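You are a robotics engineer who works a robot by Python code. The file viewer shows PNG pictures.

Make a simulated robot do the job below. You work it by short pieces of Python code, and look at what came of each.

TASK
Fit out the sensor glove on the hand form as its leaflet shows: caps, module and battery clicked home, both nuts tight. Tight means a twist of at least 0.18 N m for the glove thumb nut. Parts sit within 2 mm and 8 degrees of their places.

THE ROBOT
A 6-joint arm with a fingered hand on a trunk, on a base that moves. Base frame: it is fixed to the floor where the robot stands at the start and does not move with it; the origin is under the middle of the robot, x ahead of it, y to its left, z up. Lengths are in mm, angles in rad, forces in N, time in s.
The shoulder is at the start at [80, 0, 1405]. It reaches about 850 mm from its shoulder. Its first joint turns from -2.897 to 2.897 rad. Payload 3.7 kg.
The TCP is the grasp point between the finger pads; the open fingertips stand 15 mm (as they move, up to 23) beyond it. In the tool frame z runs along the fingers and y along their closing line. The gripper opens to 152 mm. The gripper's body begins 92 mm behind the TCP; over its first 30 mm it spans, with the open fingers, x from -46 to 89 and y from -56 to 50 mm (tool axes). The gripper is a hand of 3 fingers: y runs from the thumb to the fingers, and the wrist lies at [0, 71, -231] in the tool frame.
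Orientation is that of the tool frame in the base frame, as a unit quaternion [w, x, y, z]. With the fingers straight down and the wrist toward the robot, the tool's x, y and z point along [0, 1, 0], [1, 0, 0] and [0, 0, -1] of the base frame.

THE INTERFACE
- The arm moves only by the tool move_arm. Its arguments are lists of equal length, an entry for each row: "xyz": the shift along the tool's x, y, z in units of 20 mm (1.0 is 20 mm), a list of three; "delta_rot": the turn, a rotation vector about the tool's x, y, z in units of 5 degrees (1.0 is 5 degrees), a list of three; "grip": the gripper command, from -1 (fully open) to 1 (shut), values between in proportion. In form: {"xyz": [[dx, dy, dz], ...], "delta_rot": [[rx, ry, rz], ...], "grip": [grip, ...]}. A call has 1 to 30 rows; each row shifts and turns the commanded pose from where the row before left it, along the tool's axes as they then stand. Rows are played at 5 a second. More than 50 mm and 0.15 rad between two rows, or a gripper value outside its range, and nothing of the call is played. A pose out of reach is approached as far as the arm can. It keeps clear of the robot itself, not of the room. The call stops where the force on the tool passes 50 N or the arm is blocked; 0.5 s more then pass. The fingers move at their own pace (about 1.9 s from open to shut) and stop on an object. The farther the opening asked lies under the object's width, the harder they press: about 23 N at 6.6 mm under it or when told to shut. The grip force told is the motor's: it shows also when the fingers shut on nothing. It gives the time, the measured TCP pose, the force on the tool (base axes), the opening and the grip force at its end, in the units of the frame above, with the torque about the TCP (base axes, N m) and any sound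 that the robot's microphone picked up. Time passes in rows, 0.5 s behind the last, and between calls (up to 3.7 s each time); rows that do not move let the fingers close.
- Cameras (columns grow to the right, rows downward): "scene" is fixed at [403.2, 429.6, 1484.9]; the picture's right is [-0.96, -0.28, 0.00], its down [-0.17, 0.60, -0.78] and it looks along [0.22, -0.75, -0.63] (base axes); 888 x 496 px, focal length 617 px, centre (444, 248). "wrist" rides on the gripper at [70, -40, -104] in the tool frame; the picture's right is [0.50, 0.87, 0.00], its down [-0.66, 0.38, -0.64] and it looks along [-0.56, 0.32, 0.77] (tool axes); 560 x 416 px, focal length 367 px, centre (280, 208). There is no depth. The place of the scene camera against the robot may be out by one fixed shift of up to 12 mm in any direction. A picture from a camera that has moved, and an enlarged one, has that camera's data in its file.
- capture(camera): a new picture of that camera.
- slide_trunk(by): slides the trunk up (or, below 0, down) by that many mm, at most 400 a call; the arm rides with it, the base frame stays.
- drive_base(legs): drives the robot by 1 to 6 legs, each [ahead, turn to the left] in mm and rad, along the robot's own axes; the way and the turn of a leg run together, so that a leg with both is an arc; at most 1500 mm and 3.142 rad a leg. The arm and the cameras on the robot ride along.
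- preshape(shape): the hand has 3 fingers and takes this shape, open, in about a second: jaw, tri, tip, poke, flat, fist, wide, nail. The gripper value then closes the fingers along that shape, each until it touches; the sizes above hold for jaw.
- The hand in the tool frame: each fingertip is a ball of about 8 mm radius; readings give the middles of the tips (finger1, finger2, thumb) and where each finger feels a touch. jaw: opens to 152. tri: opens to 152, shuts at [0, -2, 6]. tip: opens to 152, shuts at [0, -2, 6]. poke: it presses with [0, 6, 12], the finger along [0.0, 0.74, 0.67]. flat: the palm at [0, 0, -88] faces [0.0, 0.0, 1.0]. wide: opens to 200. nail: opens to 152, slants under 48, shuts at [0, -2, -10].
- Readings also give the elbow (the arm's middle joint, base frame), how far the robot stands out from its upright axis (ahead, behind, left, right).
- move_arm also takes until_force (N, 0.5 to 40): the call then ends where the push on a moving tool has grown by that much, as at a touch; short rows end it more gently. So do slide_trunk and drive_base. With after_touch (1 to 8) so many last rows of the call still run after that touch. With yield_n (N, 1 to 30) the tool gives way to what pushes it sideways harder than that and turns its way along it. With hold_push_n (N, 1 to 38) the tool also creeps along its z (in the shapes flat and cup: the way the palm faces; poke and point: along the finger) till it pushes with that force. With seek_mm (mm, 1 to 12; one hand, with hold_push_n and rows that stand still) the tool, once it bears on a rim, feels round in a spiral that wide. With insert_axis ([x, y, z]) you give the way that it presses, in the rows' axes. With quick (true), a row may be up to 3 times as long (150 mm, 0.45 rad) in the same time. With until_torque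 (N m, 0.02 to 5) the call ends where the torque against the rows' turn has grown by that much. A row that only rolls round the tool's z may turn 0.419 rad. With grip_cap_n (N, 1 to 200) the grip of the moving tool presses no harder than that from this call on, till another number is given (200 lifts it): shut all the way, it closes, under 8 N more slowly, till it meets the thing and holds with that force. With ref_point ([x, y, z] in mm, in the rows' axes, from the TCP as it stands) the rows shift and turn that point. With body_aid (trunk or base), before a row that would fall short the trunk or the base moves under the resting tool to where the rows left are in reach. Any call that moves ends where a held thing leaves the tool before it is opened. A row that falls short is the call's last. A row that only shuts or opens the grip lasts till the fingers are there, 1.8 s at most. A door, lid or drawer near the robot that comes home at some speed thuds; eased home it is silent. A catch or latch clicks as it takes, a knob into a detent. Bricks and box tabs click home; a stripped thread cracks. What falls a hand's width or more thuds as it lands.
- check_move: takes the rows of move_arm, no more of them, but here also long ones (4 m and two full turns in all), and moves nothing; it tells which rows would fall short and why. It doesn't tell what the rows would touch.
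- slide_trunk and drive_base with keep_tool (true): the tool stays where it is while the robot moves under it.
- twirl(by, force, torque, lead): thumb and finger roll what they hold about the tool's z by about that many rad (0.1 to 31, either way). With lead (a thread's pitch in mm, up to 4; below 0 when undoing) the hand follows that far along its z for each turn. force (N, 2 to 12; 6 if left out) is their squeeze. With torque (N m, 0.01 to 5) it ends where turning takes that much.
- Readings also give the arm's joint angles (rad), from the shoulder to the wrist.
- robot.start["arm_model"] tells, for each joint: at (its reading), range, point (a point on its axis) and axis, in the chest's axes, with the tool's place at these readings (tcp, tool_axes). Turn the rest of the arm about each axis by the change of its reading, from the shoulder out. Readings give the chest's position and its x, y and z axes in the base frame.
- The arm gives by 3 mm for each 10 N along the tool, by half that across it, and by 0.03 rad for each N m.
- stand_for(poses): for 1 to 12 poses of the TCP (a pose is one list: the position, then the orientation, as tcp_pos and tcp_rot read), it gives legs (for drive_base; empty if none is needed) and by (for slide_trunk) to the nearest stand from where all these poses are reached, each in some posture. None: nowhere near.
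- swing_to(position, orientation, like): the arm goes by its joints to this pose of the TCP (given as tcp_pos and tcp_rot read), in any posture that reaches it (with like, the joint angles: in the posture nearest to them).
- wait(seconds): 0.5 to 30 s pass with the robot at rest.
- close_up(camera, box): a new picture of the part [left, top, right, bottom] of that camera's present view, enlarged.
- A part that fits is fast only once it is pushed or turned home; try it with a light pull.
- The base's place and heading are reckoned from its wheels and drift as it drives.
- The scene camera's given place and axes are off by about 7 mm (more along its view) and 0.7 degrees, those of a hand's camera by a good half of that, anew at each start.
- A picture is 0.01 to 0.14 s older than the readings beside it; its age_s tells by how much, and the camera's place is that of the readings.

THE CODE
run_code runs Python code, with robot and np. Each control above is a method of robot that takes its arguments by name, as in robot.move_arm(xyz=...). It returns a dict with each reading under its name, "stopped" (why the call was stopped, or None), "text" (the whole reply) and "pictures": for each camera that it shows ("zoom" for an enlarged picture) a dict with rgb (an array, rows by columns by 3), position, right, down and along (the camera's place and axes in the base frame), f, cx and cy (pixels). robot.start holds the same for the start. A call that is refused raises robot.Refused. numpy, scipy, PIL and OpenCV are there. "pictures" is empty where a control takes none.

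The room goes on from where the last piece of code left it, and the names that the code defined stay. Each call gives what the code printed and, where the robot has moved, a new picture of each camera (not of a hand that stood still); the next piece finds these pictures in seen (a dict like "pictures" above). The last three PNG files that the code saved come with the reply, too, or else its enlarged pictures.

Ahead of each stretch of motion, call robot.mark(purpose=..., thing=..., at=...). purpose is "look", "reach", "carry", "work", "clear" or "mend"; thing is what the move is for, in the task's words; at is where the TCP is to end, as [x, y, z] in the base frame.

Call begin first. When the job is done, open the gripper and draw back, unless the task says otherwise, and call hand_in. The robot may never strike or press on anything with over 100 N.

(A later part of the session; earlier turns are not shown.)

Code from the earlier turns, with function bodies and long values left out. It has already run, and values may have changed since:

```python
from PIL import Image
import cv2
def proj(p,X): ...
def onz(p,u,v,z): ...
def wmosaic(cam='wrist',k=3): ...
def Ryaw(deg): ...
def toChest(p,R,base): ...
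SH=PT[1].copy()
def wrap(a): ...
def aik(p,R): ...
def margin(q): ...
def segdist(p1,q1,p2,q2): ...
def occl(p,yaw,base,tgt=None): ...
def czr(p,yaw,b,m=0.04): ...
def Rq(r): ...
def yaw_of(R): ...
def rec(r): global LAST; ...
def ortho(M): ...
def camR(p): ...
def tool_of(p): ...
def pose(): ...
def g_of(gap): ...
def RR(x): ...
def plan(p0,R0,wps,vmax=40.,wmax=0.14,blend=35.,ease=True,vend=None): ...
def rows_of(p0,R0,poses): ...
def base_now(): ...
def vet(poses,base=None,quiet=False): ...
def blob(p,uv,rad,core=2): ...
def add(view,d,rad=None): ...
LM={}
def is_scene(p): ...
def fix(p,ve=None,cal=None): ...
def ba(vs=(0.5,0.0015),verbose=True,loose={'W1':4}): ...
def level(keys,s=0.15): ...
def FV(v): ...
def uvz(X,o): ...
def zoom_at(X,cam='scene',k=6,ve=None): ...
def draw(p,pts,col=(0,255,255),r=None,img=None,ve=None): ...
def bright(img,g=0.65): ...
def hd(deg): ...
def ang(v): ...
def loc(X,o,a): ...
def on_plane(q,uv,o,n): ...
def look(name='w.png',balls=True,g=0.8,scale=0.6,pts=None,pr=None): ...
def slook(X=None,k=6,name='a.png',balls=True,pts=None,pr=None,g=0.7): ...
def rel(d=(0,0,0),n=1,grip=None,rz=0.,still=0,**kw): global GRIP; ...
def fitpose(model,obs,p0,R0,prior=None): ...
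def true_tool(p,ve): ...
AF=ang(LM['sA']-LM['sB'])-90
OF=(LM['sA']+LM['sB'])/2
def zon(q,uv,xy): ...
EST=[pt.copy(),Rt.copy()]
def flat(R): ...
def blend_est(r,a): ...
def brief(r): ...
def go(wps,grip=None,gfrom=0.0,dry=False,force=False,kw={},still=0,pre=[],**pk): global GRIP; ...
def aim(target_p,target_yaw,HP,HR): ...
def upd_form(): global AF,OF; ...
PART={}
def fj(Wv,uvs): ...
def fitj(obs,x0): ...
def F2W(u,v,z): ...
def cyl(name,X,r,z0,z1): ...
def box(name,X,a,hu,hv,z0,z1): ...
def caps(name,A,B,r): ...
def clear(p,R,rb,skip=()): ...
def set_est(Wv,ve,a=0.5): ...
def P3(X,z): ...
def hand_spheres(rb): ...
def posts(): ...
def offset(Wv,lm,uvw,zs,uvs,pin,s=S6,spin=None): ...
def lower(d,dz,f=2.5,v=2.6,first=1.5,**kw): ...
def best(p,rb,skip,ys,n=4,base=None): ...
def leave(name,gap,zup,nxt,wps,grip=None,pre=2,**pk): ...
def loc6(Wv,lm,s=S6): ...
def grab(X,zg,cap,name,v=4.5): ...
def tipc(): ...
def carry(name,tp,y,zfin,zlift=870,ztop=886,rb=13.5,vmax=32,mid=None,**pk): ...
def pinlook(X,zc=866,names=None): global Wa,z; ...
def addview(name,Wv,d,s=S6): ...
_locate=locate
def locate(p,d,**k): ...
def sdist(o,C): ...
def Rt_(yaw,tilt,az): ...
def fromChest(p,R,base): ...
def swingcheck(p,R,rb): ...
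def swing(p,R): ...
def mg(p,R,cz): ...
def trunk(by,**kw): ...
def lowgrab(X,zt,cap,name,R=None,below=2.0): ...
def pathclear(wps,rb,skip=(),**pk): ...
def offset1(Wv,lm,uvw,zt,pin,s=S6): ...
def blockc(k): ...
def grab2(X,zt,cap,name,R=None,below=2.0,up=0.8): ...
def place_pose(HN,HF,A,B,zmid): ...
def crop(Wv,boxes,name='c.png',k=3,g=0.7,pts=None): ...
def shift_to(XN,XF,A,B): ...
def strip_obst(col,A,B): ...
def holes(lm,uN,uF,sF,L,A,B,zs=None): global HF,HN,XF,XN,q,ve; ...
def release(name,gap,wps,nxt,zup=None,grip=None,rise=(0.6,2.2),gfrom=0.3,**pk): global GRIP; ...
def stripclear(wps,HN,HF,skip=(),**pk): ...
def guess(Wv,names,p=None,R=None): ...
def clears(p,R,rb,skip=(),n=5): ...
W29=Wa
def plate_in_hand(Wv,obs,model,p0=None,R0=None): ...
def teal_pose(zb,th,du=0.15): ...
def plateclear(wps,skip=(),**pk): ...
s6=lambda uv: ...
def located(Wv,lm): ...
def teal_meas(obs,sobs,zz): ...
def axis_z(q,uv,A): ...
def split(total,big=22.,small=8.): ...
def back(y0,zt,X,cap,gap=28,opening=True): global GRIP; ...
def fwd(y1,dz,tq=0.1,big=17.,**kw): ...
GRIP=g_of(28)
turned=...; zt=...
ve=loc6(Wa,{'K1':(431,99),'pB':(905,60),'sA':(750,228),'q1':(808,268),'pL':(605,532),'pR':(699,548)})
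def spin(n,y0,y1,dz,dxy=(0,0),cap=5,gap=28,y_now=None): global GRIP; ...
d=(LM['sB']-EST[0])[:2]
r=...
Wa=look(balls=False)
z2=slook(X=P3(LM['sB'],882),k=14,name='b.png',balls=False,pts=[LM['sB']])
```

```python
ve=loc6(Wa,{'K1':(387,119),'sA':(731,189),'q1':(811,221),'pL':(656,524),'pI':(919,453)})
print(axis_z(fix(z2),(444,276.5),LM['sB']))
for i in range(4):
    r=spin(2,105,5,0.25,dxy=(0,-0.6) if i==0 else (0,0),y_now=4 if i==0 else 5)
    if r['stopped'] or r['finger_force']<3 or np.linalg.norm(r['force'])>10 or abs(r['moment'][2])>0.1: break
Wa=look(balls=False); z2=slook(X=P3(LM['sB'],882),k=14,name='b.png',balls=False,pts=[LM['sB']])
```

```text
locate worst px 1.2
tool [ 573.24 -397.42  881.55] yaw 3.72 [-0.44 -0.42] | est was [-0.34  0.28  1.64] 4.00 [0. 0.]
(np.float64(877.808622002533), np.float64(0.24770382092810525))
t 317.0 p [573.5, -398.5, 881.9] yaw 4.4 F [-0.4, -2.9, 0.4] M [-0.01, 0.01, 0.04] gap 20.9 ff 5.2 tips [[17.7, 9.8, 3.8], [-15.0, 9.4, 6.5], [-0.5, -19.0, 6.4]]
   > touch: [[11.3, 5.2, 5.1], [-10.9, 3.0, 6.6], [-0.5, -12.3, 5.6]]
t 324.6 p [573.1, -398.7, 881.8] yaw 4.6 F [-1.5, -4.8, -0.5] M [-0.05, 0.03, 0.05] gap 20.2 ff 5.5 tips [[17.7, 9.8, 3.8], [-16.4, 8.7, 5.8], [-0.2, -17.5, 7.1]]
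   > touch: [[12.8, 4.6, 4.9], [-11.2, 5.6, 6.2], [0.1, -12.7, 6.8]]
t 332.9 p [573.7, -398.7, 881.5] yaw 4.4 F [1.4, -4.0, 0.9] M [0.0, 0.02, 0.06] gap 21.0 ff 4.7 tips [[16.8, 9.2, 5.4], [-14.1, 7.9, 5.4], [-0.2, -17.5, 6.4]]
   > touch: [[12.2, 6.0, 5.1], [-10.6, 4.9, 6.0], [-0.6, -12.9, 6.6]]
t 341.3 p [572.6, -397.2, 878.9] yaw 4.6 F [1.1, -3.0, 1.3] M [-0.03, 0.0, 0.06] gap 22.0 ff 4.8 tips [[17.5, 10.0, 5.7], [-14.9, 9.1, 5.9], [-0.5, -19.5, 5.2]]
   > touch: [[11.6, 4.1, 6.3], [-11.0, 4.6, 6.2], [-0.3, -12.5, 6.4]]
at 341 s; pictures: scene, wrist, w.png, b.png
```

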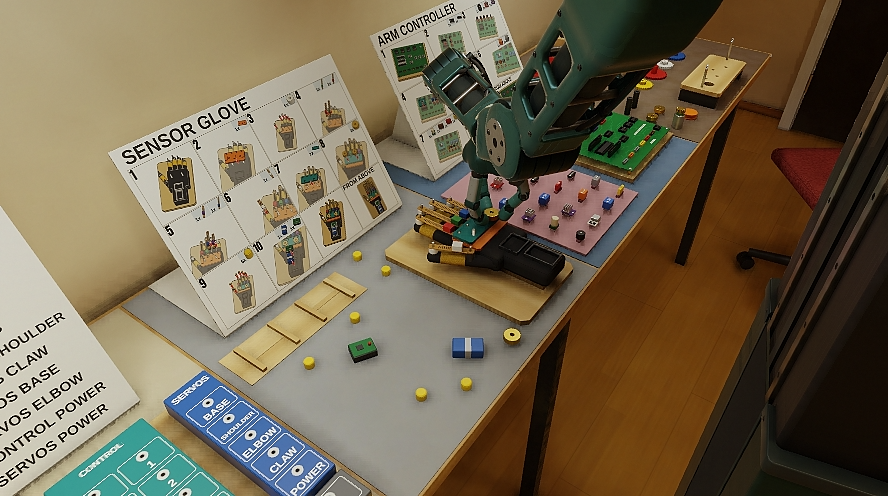

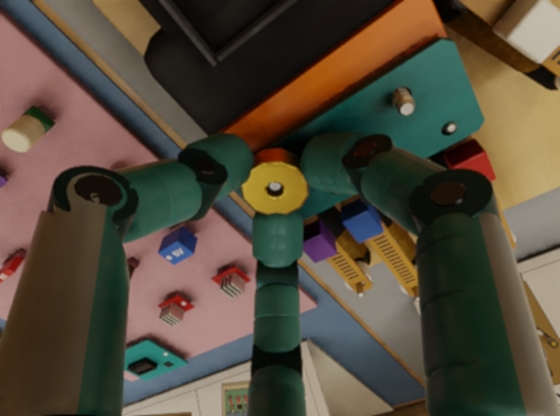

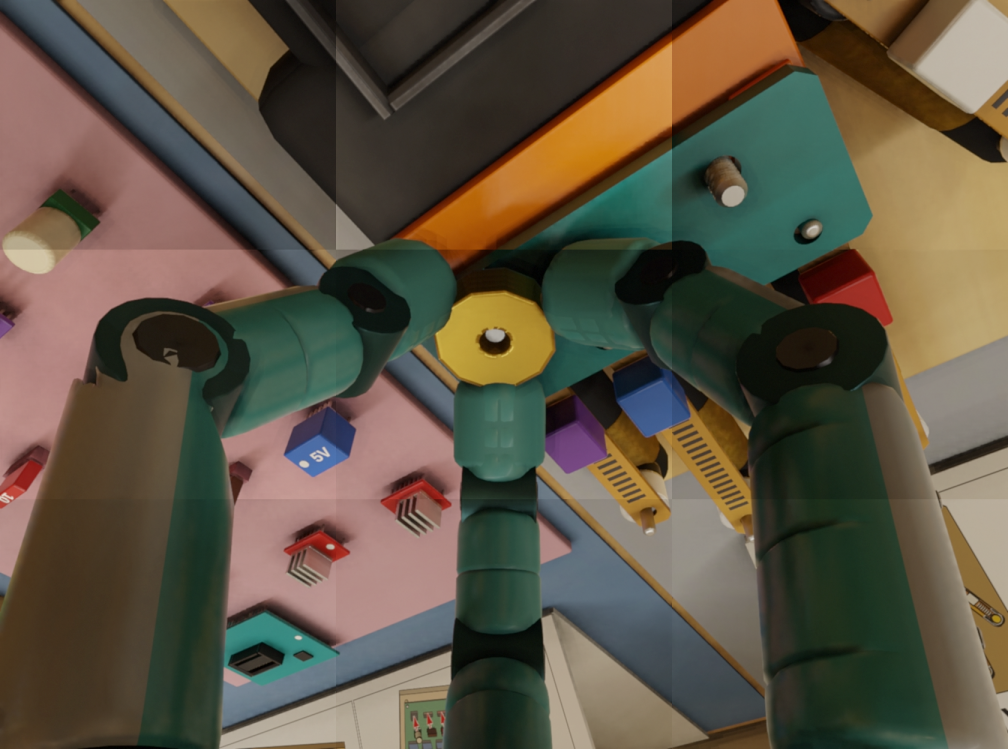

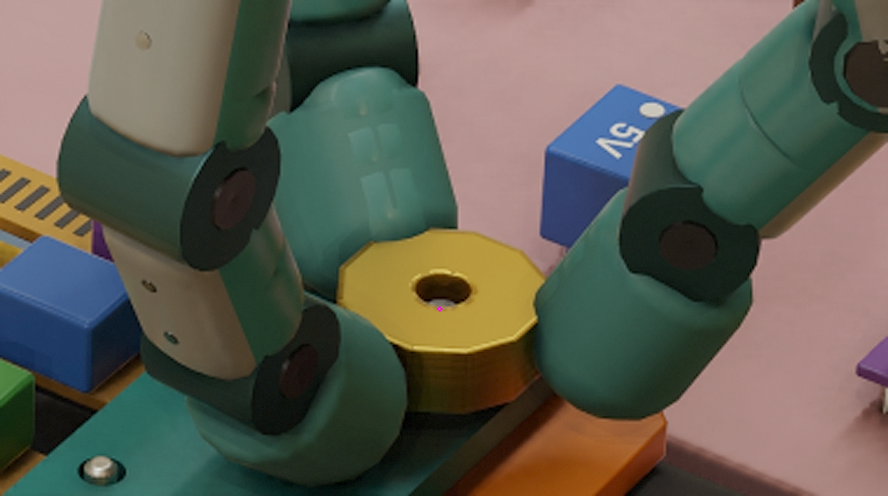

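```python
ve=loc6(Wa,{'K1':(386,119),'sA':(734,197),'pL':(650,531),'sB':(495,335)})
print(axis_z(fix(z2),(443.5,290.5),LM['sB']))
q=fix(Wa,ve); print('q1',loc(onz(q,*s6((815,229)),864.6),OF,AF))
```

```text
locate worst px 2.3
tool [ 573.97 -397.38  878.95] yaw 4.82 [-0.29 -0.49] | est was [-0.73 -0.64  0.59] 5.00 [0. 0.]
(np.float64(875.7525868057713), np.float64(0.29504436626305314))
q1 [ 20.91  37.63 864.6 ]
at 341 s; pictures: none, as the robot has not moved
```

```python
XS=EST[0][:2]+np.array([-0.3,0.0]); EST[1]=Ryaw(4.8); zt=880.2
for i in range(6):
    r=back(105,zt,XS,7)
    if r['stopped'] or r['finger_gap']<15: break
    r=fwd(6,0.0,tq=0.1,big=14.)
    if r['stopped']: break
Wa=look(balls=False); z2=slook(X=P3(LM['sB'],882),k=14,name='b.png',balls=False,pts=[LM['sB']])
```

```text
t 344.4 p [572.5, -396.5, 882.8] yaw 104.8 F [0.7, -1.2, -0.4] M [0.0, 0.0, -0.01] gap 22.1 ff 4.9 tips [[17.1, 9.8, 4.5], [-14.9, 9.1, 5.9], [0.2, -19.5, 5.9]]
   > touch: [[11.0, 6.4, 5.8], [-10.1, 4.8, 5.8], [-1.8, -12.9, 6.1]]
t 347.2 p [572.9, -396.7, 880.9] yaw 6.5 F [-0.3, 0.2, 0.0] M [-0.06, -0.01, 0.14] gap 21.9 ff 6.8 tips [[16.6, 8.9, 5.4], [-15.6, 9.0, 6.5], [0.8, -18.2, 5.2]]
   > touch: [[10.1, 6.4, 5.1], [-11.3, 5.7, 6.1], [-0.9, -11.9, 6.3]]
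   > stopped in row 8: the torque grew by the amount asked; the commanded pose is now the measured one
at 347 s; pictures: scene, wrist, w.png, b.png
```

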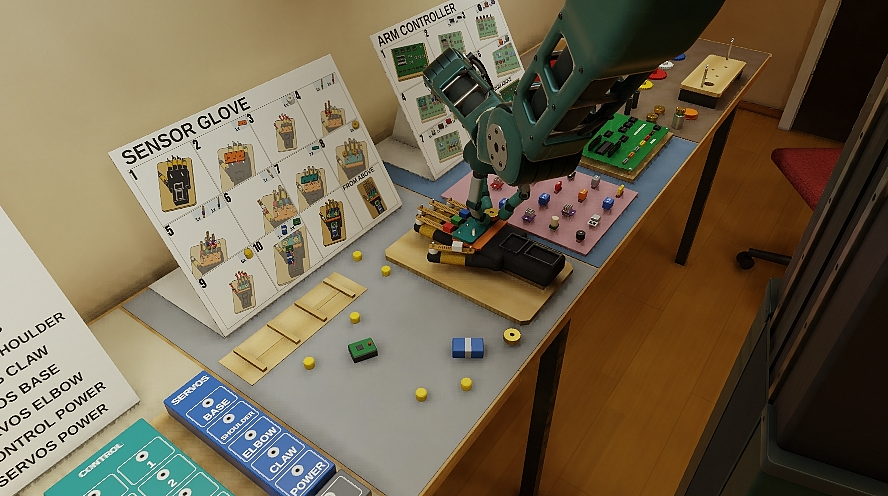

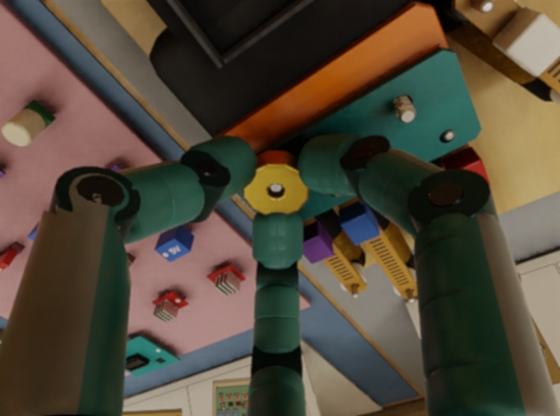

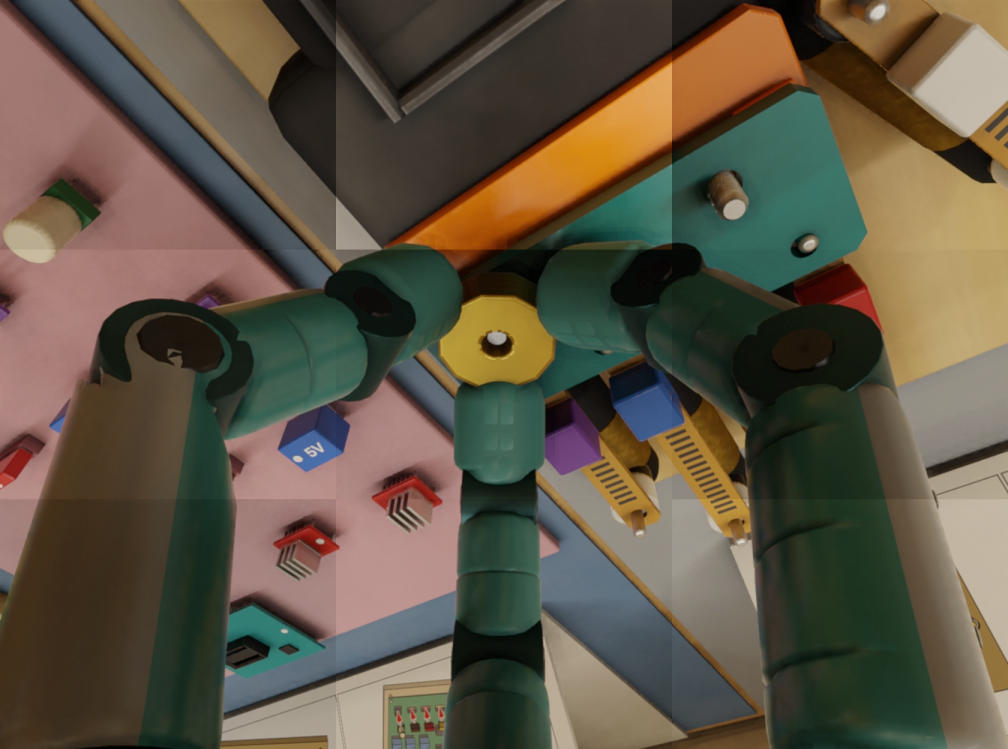

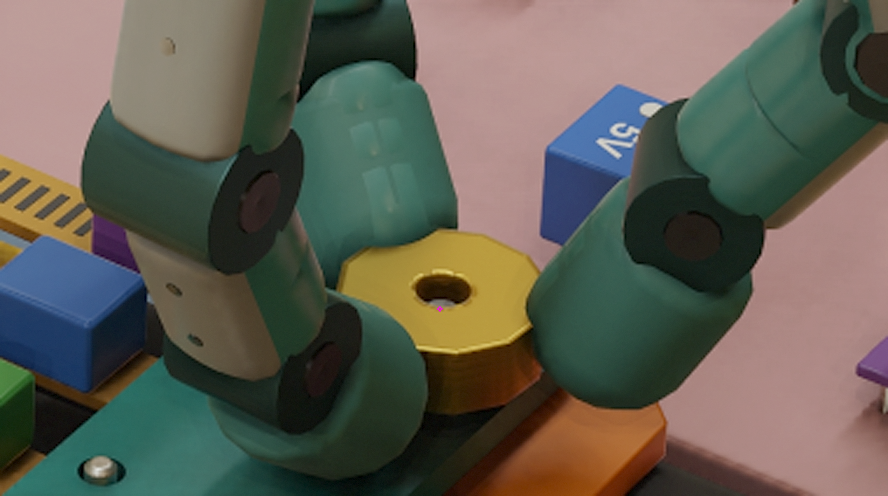

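```python
W_a=Wa
r=back(85,880.3,XS,14)
W_b=wmosaic()
def tighten(T,tq,step=3.):
    n=int(T/step)
    r=rec(robot.move_arm(xyz=[[0,0,0]]*n,delta_rot=[[0,0,step/5]]*n,grip=[1]*n,until_torque=tq))
    EST[1]=Ryaw(yaw_of(Rq(r))); return r
r=tighten(72,0.24)
Wa=look(balls=False); z2=slook(X=P3(LM['sB'],882),k=14,name='b.png',balls=False,pts=[LM['sB']])
def nutcrops(Ws):
    ims=[cv2.resize(bright(np.asarray(W['rgb']),0.8)[440:680,710:950],None,fx=2,fy=2,interpolation=cv2.INTER_CUBIC) for W in Ws]; Image.fromarray(np.hstack(ims)).save('c.png')
nutcrops([W_a,W_b,Wa])
```

```text
t 350.3 p [572.8, -396.5, 880.4] yaw 84.8 F [0.7, 1.0, 0.9] M [0.01, -0.01, 0.0] gap 20.9 ff 9.6 tips [[15.6, 9.2, 5.9], [-15.4, 8.6, 6.4], [0.8, -18.2, 5.2]]
   > touch: [[12.4, 5.6, 6.1], [-11.2, 6.0, 5.5], [0.2, -12.3, 6.0]]
t 355.6 p [572.8, -399.8, 880.5] yaw 40.7 F [0.8, -3.2, -0.2] M [0.01, 0.0, 0.2] gap 20.6 ff 14.0 tips [[17.2, 10.0, 5.3], [-14.4, 7.8, 6.3], [0.3, -17.0, 5.5]]
   > touch: [[12.2, 7.5, 6.7], [-8.9, 6.0, 5.3], [1.5, -11.7, 4.4]]
   > stopped in row 16: the torque grew by the amount asked; the commanded pose is now the measured one
at 356 s; pictures: scene, wrist, w.png, b.png, c.png
```

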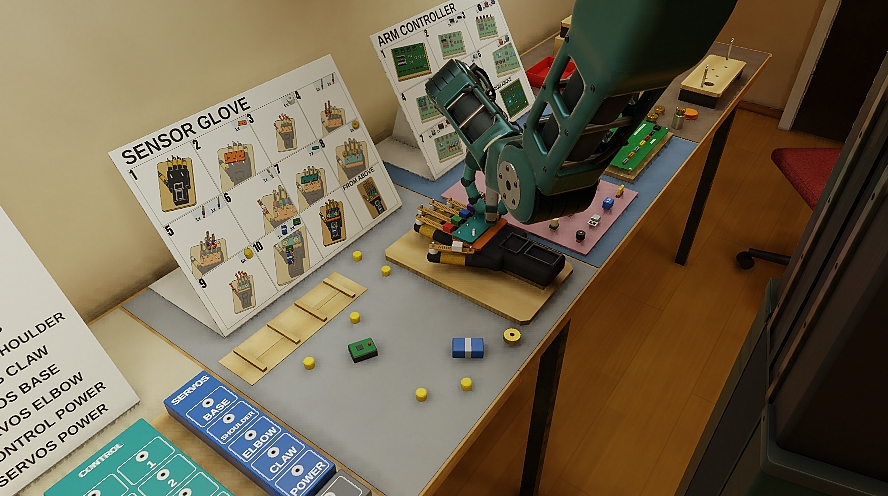

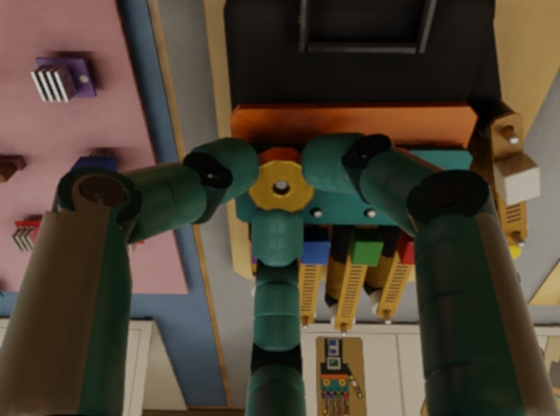

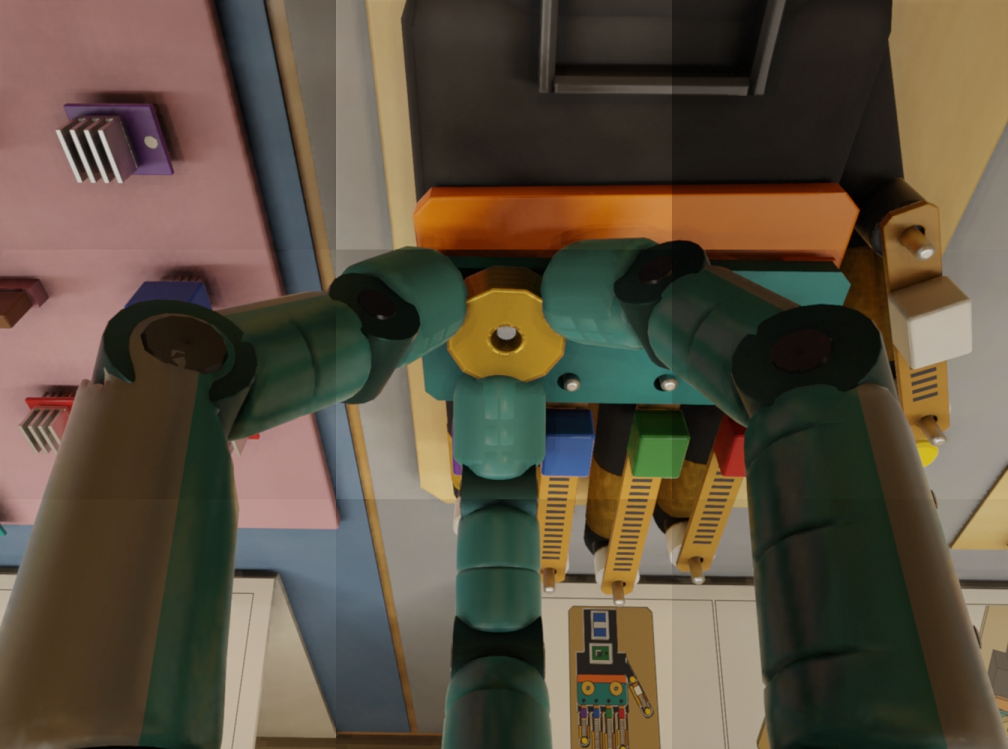

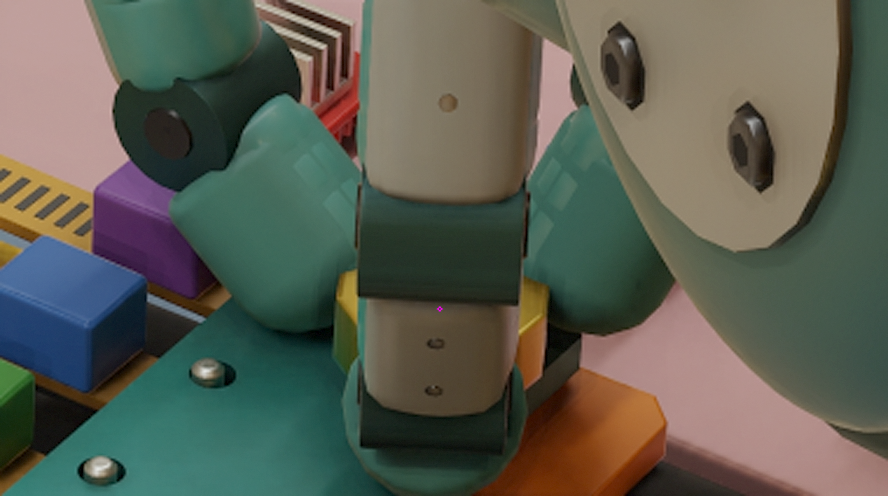

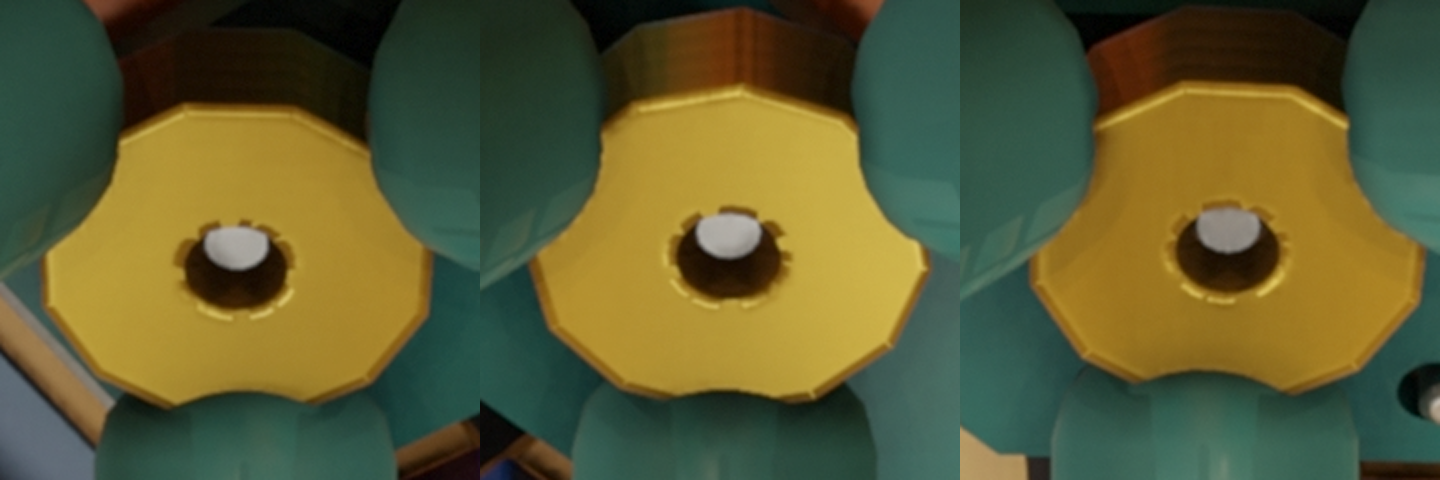

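```python
W_c=Wa
n=12
r=rec(robot.move_arm(xyz=[[0,0,0]]*(n+3),delta_rot=[[0,0,0]]*3+[[0,0,2/5]]*n,grip=[1]*(n+3),until_torque=0.08,grip_cap_n=21))
EST[1]=Ryaw(yaw_of(Rq(r))); print(r['text'].split('\n')[-3:])
Wa=look(balls=False); nutcrops([W_b,W_c,Wa])
```

```text
t 358.0 p [573.1, -398.6, 879.2] yaw 35.5 F [-0.1, -1.6, 0.3] M [0.04, -0.03, 0.24] gap 20.6 ff 21.1 tips [[17.2, 10.0, 5.3], [-14.4, 7.8, 6.3], [1.3, -16.3, 5.2]]
   > touch: [[11.7, 7.7, 5.7], [-8.7, 6.0, 5.7], [1.3, -12.4, 4.7]]
   > stopped in row 7: the torque grew by the amount asked; the commanded pose is now the measured one
['chest position: [299.5, -18.9, 1432.8]', 'chest axes: [[0.9934, -0.115, -0.0002], [0.115, 0.9934, 0.0006], [0.0002, -0.0006, 1.0]]', 'stopped in row 7: the torque grew by the amount asked; the commanded pose is now the measured one']
at 358 s; pictures: scene, wrist, w.png, c.png
```

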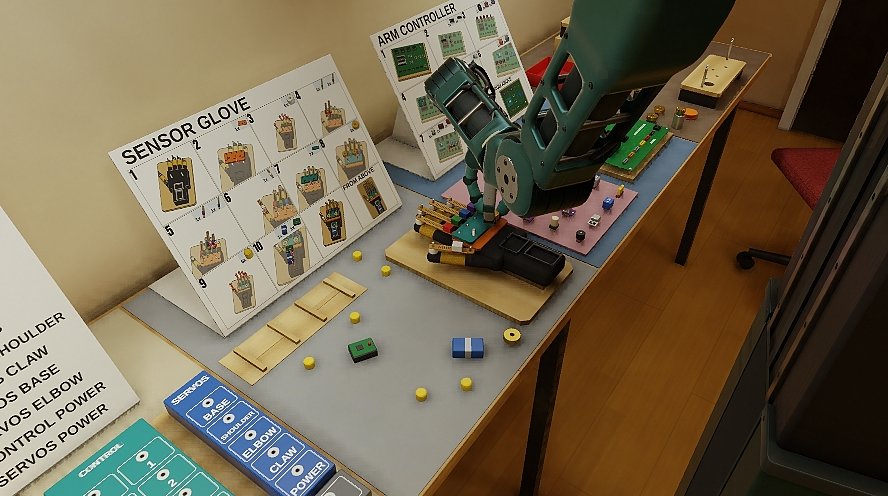

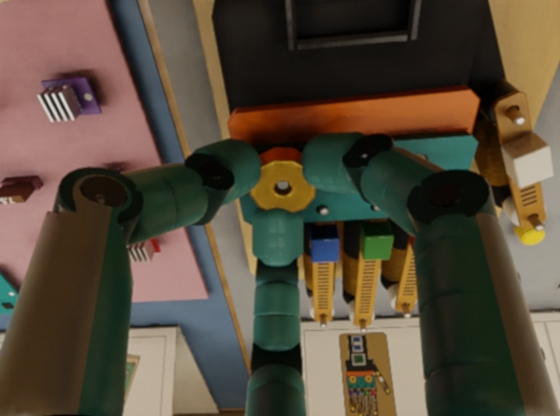

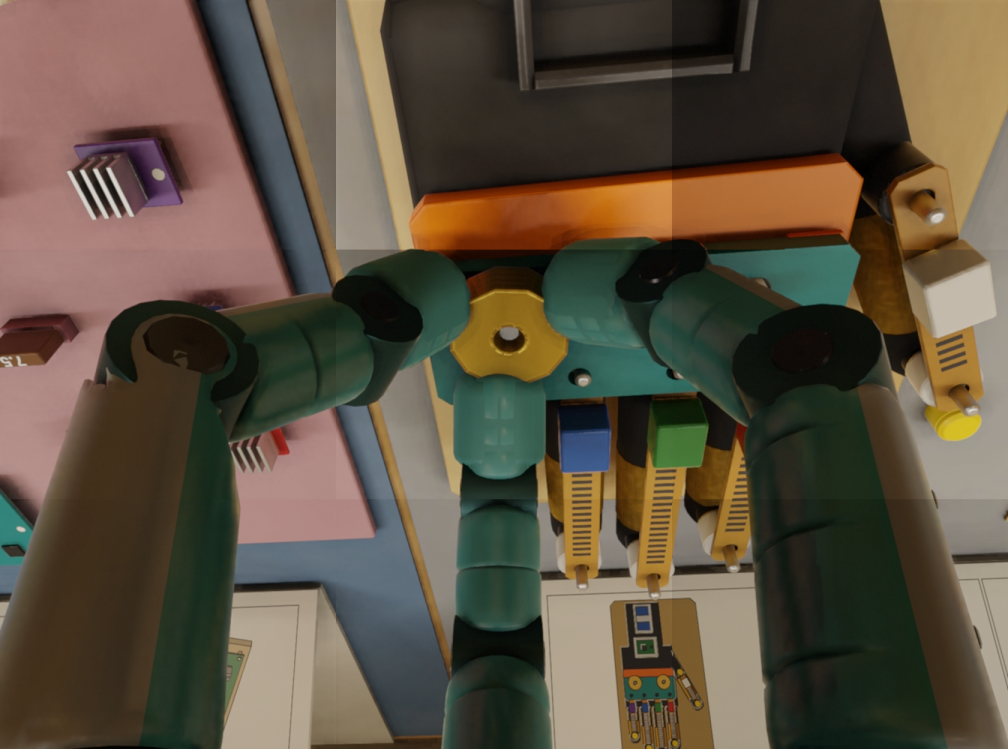

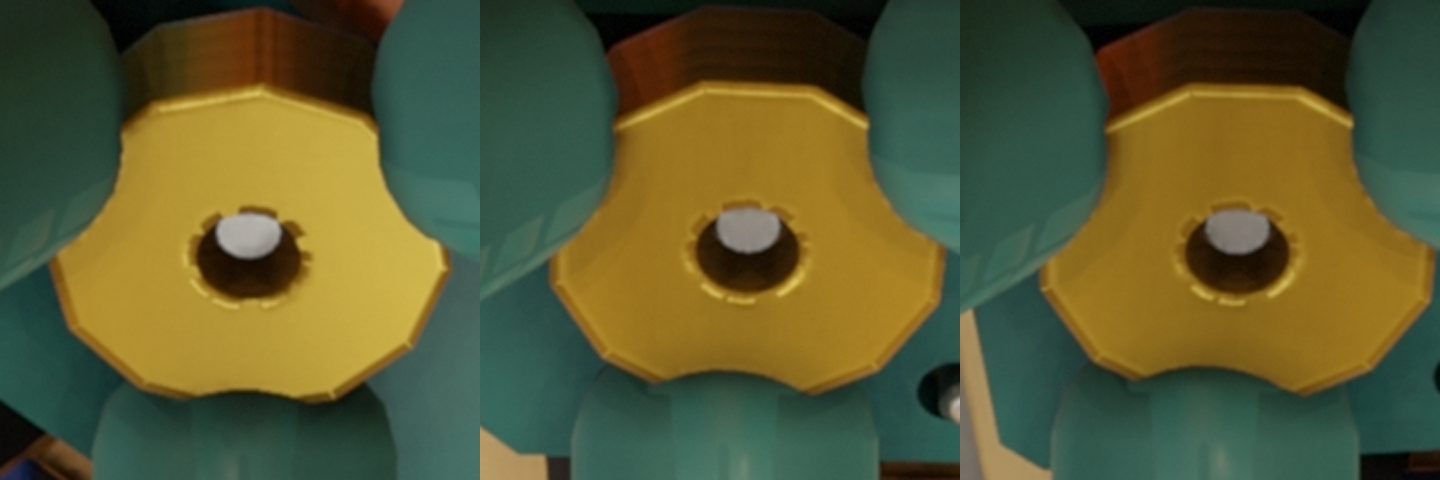

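```python
robot.mark(purpose='clear',thing='first thumb nut',at=[float(LM['sB'][0]),float(LM['sB'][1]),924.])
r=rel(grip=g_of(31),n=1,grip_cap_n=8)
EST[0]=P3(LM['sB'],880.2)+[0,-1,0]
r=trunk(44); cz=r['chest position'][2]
cyl('nutB',LM['sB'],13,862,875.8)
zA=slook(X=F2W(8,0,868),k=10,name='b.png',balls=False,pts=[LM[k] for k in ['sA','sB','q1','q2','q3','q4']])
def shoulder(): 
    b=base_now(); return fromChest(SH,np.eye(3),b)[0]
def tilted(p,y,m=0.09):
    az=ang(shoulder()-np.array(p,float))
    for t in range(0,30):
        R=Rt_(y,t,az)
        if margin(aik(*toChest(np.array(p,float),R,base_now())))>=m: return (np.array(p,float),R) if t else (np.array(p,float),y)
    raise ValueError((p,y))
print(shoulder(),best(P3(LM['n2'],816),23.5,('n2',),range(126,160,2),n=6),[(yy,mg(P3(LM['n2'],816),yy,cz)) for yy in range(130,160,5)])
yaw=143-360; PG=LM['n2'].copy()
wps=[tilted((570,-388,916),0),tilted((562,-372,910),-40),tilted((552,-350,906),-80),tilted((538,-315,903),-120),tilted((518,-265,892),-160),((498,-208,868),-200),(P3(PG,850),yaw),(P3(PG,830),yaw)]
print([round(float(np.degrees(np.arccos(-RR(w[1])[2,2]))),1) for w in wps]); print(pathclear(wps,23.5,blend=20))
r=go(wps,vmax=36,blend=20,dry=True)
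```

```text
t 359.3 p [572.9, -398.7, 880.9] yaw 35.0 F [0.3, -0.9, 0.3] M [-0.04, 0.02, 0.0] gap 31.5 ff 0.1 tips [[20.2, 12.4, 6.7], [-20.3, 11.9, 6.6], [0.6, -22.7, 5.3]]
   > mean force: [0.33, -1.11, -0.67]
t 360.4 p [572.4, -398.4, 925.7] yaw 35.0 F [-0.4, 0.6, 0.3] M [-0.02, 0.0, 0.0] gap 30.9 ff 0.0 tips [[20.2, 12.4, 6.7], [-19.7, 11.8, 5.8], [-0.3, -23.7, 5.7]]
   read-est [-0.56 -0.4   1.12] [-0.53  0.31 -0.47]
[298.2, -18.0, 1475.7]
[ 377.71  -26.82 1475.8 ] [(140, 11.8, 'board'), (142, 11.5, 'board'), (138, 10.8, 'board'), (144, 10.6, 'board'), (136, 9.7, 'board'), (146, 9.7, 'board')] [(130, 0.11), (135, 0.32), (140, 0.51), (145, 0.68), (150, 0.75), (155, 0.76)]
[6.0, 27.0, 28.0, 15.0, 0.0, 0.0, 0.0, 0.0]
(7.6, 'n2', 332)
rows 36 min margin 0.05 at 7 max jump 0.18 q_end [ 1.02 -0.43  0.    1.79  0.45 -0.77  2.42]
NOT MOVED
every row is in reach
fingertips at the last pose, as now bent (base frame): [[493.0, -253.0, 871.0], [495.0, -213.0, 871.0], [530.0, -235.0, 871.0]]
at 360 s; pictures: scene, wrist, b.png
```

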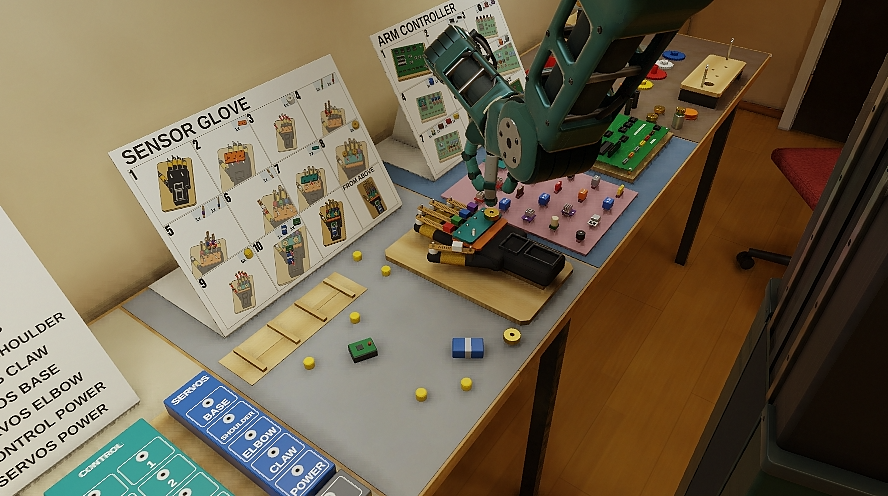

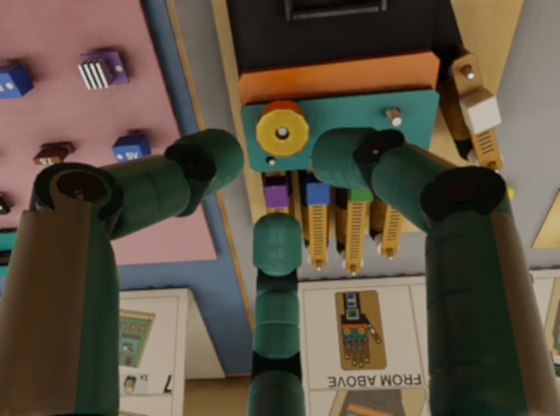

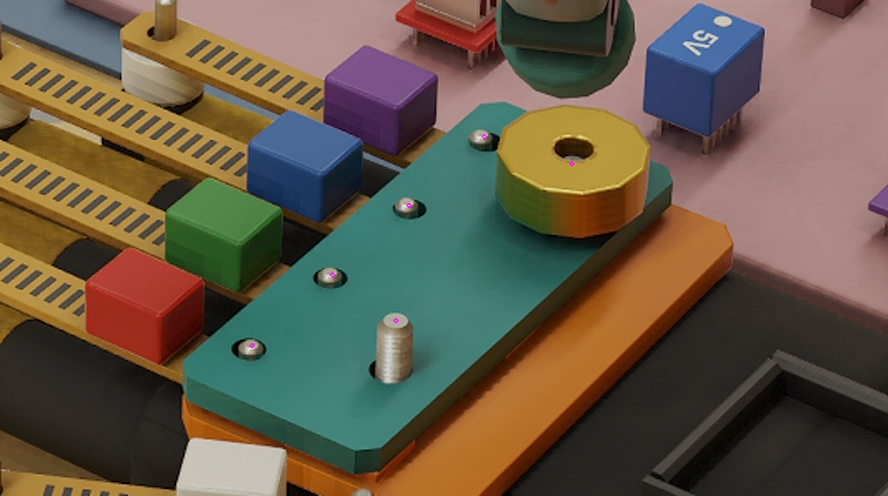

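```python
yaw=142-360
for X in [(573,-398,899),(578,-405,899),(582,-410,899),(582,-410,903)]:
    print(X,[mg(np.array(X,float),yy,cz) for yy in range(20,-161,-20)])
wps=[((578,-405,908),0),((582,-409,900),-45),((580,-404,899),-90),((556,-345,901),-130),((522,-270,892),-168),((498,-208,868),-202),(P3(PG,850),yaw),(P3(PG,830),yaw)]
print(pathclear(wps,23.5,blend=20)); vet(plan(EST[0],EST[1],wps,vmax=36,blend=20))
```

```text
(573, -398, 899) [0.3, 0.16, 0.08, 0.05, 0.05, 0.05, 0.07, 0.14, 0.26, 0.43]
(578, -405, 899) [0.32, 0.19, 0.12, 0.12, -1.0, 0.13, 0.12, 0.17, 0.29, 0.45]
(582, -410, 899) [0.33, 0.21, 0.16, -1.0, -1.0, -1.0, 0.17, 0.2, 0.3, 0.46]
(582, -410, 903) [0.32, 0.19, 0.14, 0.18, -1.0, -1.0, 0.13, 0.18, 0.29, 0.45]
(7.6, 'n2', 320)
rows 35 min margin -1.00 at 10 max jump 0.20 q_end [ 1.01 -0.44  0.    1.79  0.43 -0.76  2.45]
at 360 s; pictures: none, as the robot has not moved
```

```python
sh=shoulder(); azs=ang(sh-LM['sB'])
def qof(p,R): return aik(*toChest(np.array(p,float),R,base_now()))
for off in (0,10,20,30):
    for t in (0,4,8,12,16):
        p=P3(LM['sB'],902)-off*hd(azs); qs=[qof(p,Rt_(yy,t,azs)) for yy in (-20,-45,-65,-85,-110)]
        print(off,t,[round(float(margin(x)),2) for x in qs],[None if x is None else round(float(x[3]),2) for x in qs][2])
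```

```text
0 0 [0.06, 0.02, 0.01, 0.02, 0.08] 0.59
0 4 [0.05, -0.02, -0.03, -0.01, 0.07] 0.82
0 8 [0.05, -0.03, -0.04, -0.01, 0.08] 0.98
0 12 [0.08, -0.01, -0.03, 0.0, 0.11] 1.1
0 16 [0.11, 0.01, -0.0, 0.03, 0.14] 1.21
10 0 [0.11, 0.11, 0.13, 0.1, 0.12] 0.37
10 4 [0.08, 0.02, 0.01, 0.03, 0.1] 0.72
10 8 [0.08, 0.01, -0.01, 0.02, 0.11] 0.9
10 12 [0.1, 0.01, -0.0, 0.03, 0.13] 1.04
10 16 [0.13, 0.04, 0.02, 0.05, 0.16] 1.15
20 0 [0.18, -1.0, -1.0, -1.0, 0.18] None
20 4 [0.12, 0.08, 0.08, 0.09, 0.14] 0.58
20 8 [0.11, 0.05, 0.03, 0.06, 0.14] 0.81
20 12 [0.12, 0.04, 0.03, 0.06, 0.15] 0.96
20 16 [0.15, 0.06, 0.04, 0.07, 0.18] 1.09
30 0 [-1.0, -1.0, -1.0, -1.0, 0.28] None
30 4 [0.17, 0.18, 0.21, 0.17, 0.19] 0.33
30 8 [0.15, 0.09, 0.09, 0.1, 0.17] 0.7
30 12 [0.15, 0.08, 0.07, 0.09, 0.18] 0.88
30 16 [0.17, 0.09, 0.07, 0.1, 0.2] 1.02
at 360 s; pictures: none, as the robot has not moved
```

```python
X0=P3(LM['sB'],900)-4*hd(azs)
wps=[(P3(X0,908),2),(X0,-35),(X0,-92),((556,-345,901),-132),((522,-270,892),-168),((498,-208,868),-202),(P3(PG,850),yaw),(P3(PG,830),yaw)]
pc=pathclear(wps,23.5,blend=20); print(pc)
P=plan(EST[0],EST[1],wps,vmax=36,blend=20,wmax=0.145); print([round(float(margin(qof(*x))),2) for x in P]); print([round(float(qof(*x)[3]),2) for x in P])
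robot.mark(purpose='reach',thing='second thumb nut',at=[float(PG[0]),float(PG[1]),830.])
if pc[0]>4:
    r=go(wps,vmax=36,blend=20,wmax=0.145)
    Wa=look(pts=[LM[k] for k in ['n2','K1','K2','K3','J2','J3','pB','pT']]); z=slook(X=P3(PG,812),pts=[LM['n2']])
```

```text
(7.6, 'n2', 320)
[0.33, 0.28, 0.22, 0.18, 0.14, 0.1, 0.08, 0.06, 0.06, 0.06, 0.06, 0.07, 0.07, 0.06, 0.06, 0.06, 0.03, 0.01, 0.02, 0.06, 0.1, 0.15, 0.22, 0.3, 0.38, 0.48, 0.6, 0.7, 0.67, 0.67, 0.59, 0.53, 0.55]
[1.27, 1.2, 1.12, 1.04, 0.95, 0.87, 0.79, 0.71, 0.64, 0.57, 0.53, 0.5, 0.5, 0.52, 0.57, 0.63, 0.79, 0.95, 1.08, 1.2, 1.32, 1.43, 1.54, 1.64, 1.73, 1.79, 1.83, 1.87, 1.9, 1.9, 1.88, 1.83, 1.79]
rows 33 min margin 0.01 at 17 max jump 0.19 q_end [ 1.01 -0.44  0.    1.79  0.43 -0.76  2.45]
t 367.8 p [491.0, -194.8, 827.9] yaw 142.0 F [0.3, -0.8, -0.3] M [0.0, -0.04, 0.01] gap 30.9 ff 0.1 tips [[20.2, 12.4, 6.7], [-19.7, 11.8, 5.8], [-0.3, -23.7, 5.7]]
   read-est [ 0.04 -2.41 -2.26] [-0.49  0.28 -0.01]
at 368 s; pictures: scene, wrist, w.png, a.png
```

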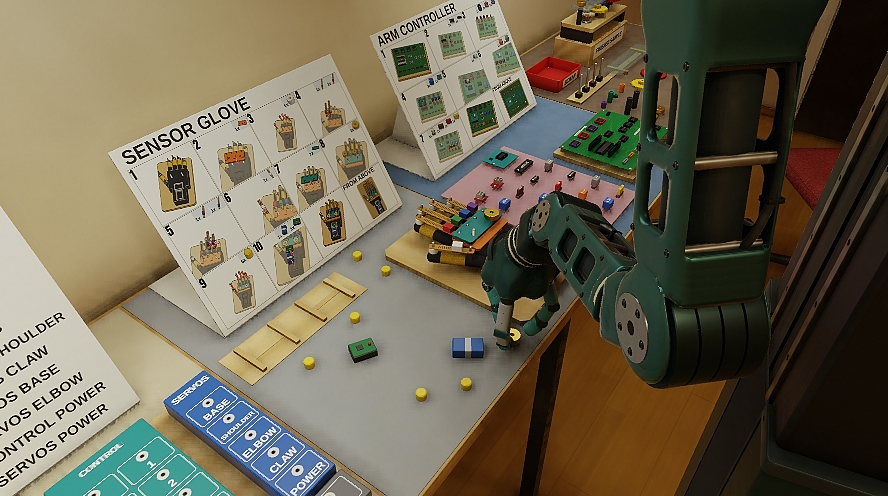

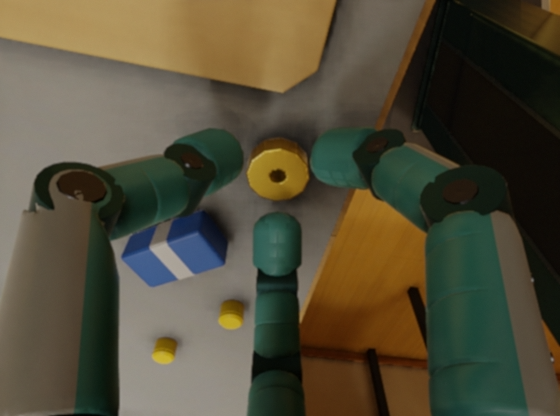

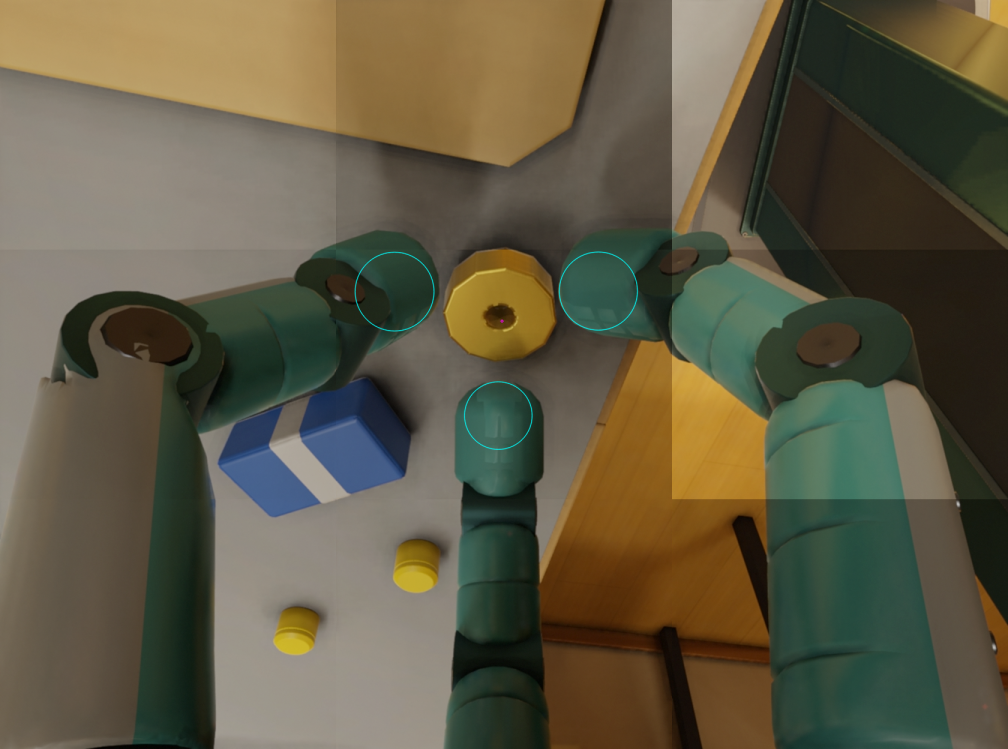

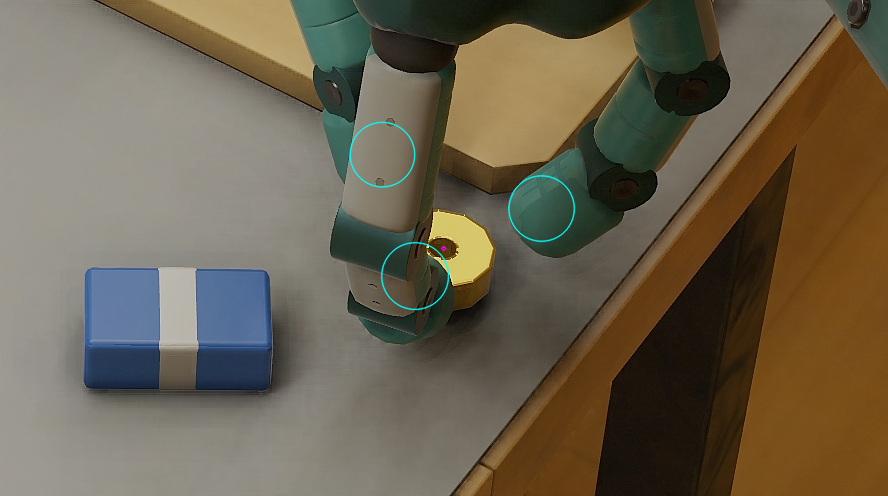

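```python
LM['bd1']=onz(fix(z),494,166,810.7); print(LM['bd1'],loc(LM['bd1'],OF,AF), onz(fix(z),443,249,811.8),LM['n2'])
ZC={}; ims=[]
for k in ('c1','c2','c3','c4','c5','c6'):
    zz=zoom_at(P3(PART[k],811.8),k=16); ZC[k]=zz; u,v=proj(fix(zz),P3(PART[k],811.8)); im=bright(np.asarray(zz['rgb']),0.9)
    M=np.array([[1,0,150-u],[0,1,130-v]]); o=cv2.warpAffine(im,M,(300,300)); cv2.drawMarker(o,(150,130),(255,0,255),cv2.MARKER_CROSS,12,1); ims.append(o); ZC[k+'uv']=np.array([u,v])
Image.fromarray(np.vstack([np.hstack(ims[:3]),np.hstack(ims[3:])])).save('b.png')
```

```text
[ 485.38 -224.98  810.7 ] [-139.56  106.48  810.7 ] [ 491.89 -192.48  811.8 ] [ 491.76 -192.73  811.76]
at 368 s; pictures: b.png
```

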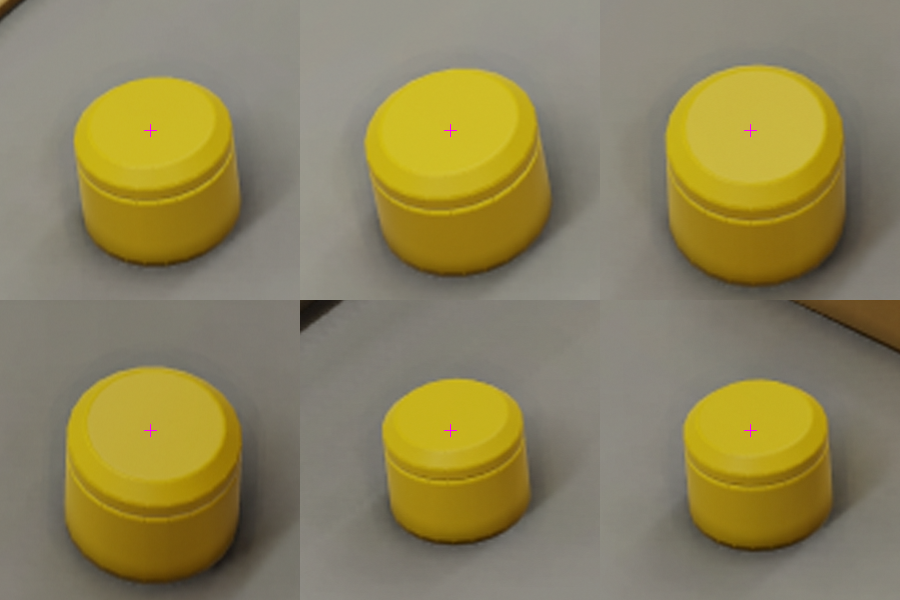

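```python
for k,uv in {'c1':(153.5,123.5),'c2':(149,122),'c3':(156.5,127),'c4':(157,123.5),'c5':(153,117),'c6':(155,118)}.items():
    LM[k]=onz(fix(ZC[k]),*(ZC[k+'uv']+np.array(uv)-[150,130]),812.2); PART[k]=LM[k].copy(); cyl(k,LM[k],7.7,800,812.2); print(k,LM[k])
print('check c1,c5 from the wrist view:',onz(located(W29,{'tB':(502,270),'tA':(688,365),'t4':(422,324),'t3':(509,363),'t2':(588,399),'t1':(660,432),'bc1':(426,69)}),*s6((782,115)),812.2))
ve=loc6(Wa,{'n2':(500,317),'bd1':(510,166),'c4':(416,578),'c3':(294,640)})
print(pose()[0])
```

```text
c1 [ 729.09 -163.87  812.2 ]
c2 [756.3  -62.61 812.2 ]
c3 [587.68 -55.63 812.2 ]
c4 [534.07 -90.14 812.2 ]
c5 [ 782.3  -301.08  812.2 ]
c6 [ 722.13 -279.1   812.2 ]
check c1,c5 from the wrist view: [ 729.4  -166.68  812.2 ]
Traceback (most recent call last):
  File "code182", line 4, in <module>
    ve=loc6(Wa,{'n2':(500,317),'bd1':(510,166),'c4':(416,578),'c3':(294,640)})
  File "code55", line 2, in loc6
    ve,e=locate(Wv,{k:np.array(v)*s for k,v in lm.items()}); print('locate worst px',round(e,1)); set_est(Wv,ve); return ve
         ~~~~~~^^^^^^^^^^^^^^^^^^^^^^^^^^^^^^^^^^^^^^^^^^^^
  File "code57", line 7, in locate
    q=fix(p); raise ValueError('bad landmark: '+str({kk:(proj(q,LM[kk])-uv).round(0).tolist() for kk,uv in d.items()}))
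              ^^^^^^^^^^^^^^^^^^^^^^^^^^^^^^^^^^^^^^^^^^^^^^^^^^^^^^^^^^^^^^^^^^^^^^^^^^^^^^^^^^^^^^^^^^^^^^^^^^^^^^^^^
ValueError: bad landmark: {'n2': [3.0, 7.0], 'bd1': [3.0, 26.0], 'c4': [2.0, 19.0], 'c3': [3.0, 22.0]}
at 368 s; pictures: none, as the robot has not moved
```

```python
for k,uv in {'c1':(153.5,123.5),'c2':(149,122),'c3':(156.5,127),'c4':(157,123.5),'c5':(153,117),'c6':(155,118)}.items():
    ZC[k+'px']=ZC[k+'uv']+np.array(uv)-[150,130]
for zc in (811.5,811,810.5,810,809.5):
    for k in ('c3','c4'): LM[k]=onz(fix(ZC[k]),*ZC[k+'px'],zc)
    LM['bd1']=onz(fix(z),494,166,zc-0.5)
    v_,e=_locate(Wa,{k:s6(x) for k,x in {'n2':(500,317),'c4':(416,578),'c3':(294,640),'bd1':(510,166)}.items()}); print(zc,round(e,1),true_tool(Wa,v_)[0],np.degrees(v_[3:]))
crop(Wa,[(500,317),(416,578),(294,640),(510,166)])
```

```text
811.5 8.8 [ 492.54 -191.72  825.55] [ 1.05 -0.81 -0.13]
811 6.3 [ 492.53 -192.45  826.08] [ 0.79 -0.68 -0.12]
810.5 3.8 [ 492.52 -193.19  826.65] [ 0.53 -0.55 -0.1 ]
810 2.0 [ 492.51 -193.93  827.24] [ 0.25 -0.43 -0.08]
809.5 2.6 [ 492.51 -194.66  827.86] [-0.03 -0.31 -0.07]
at 368 s; pictures: c.png
```

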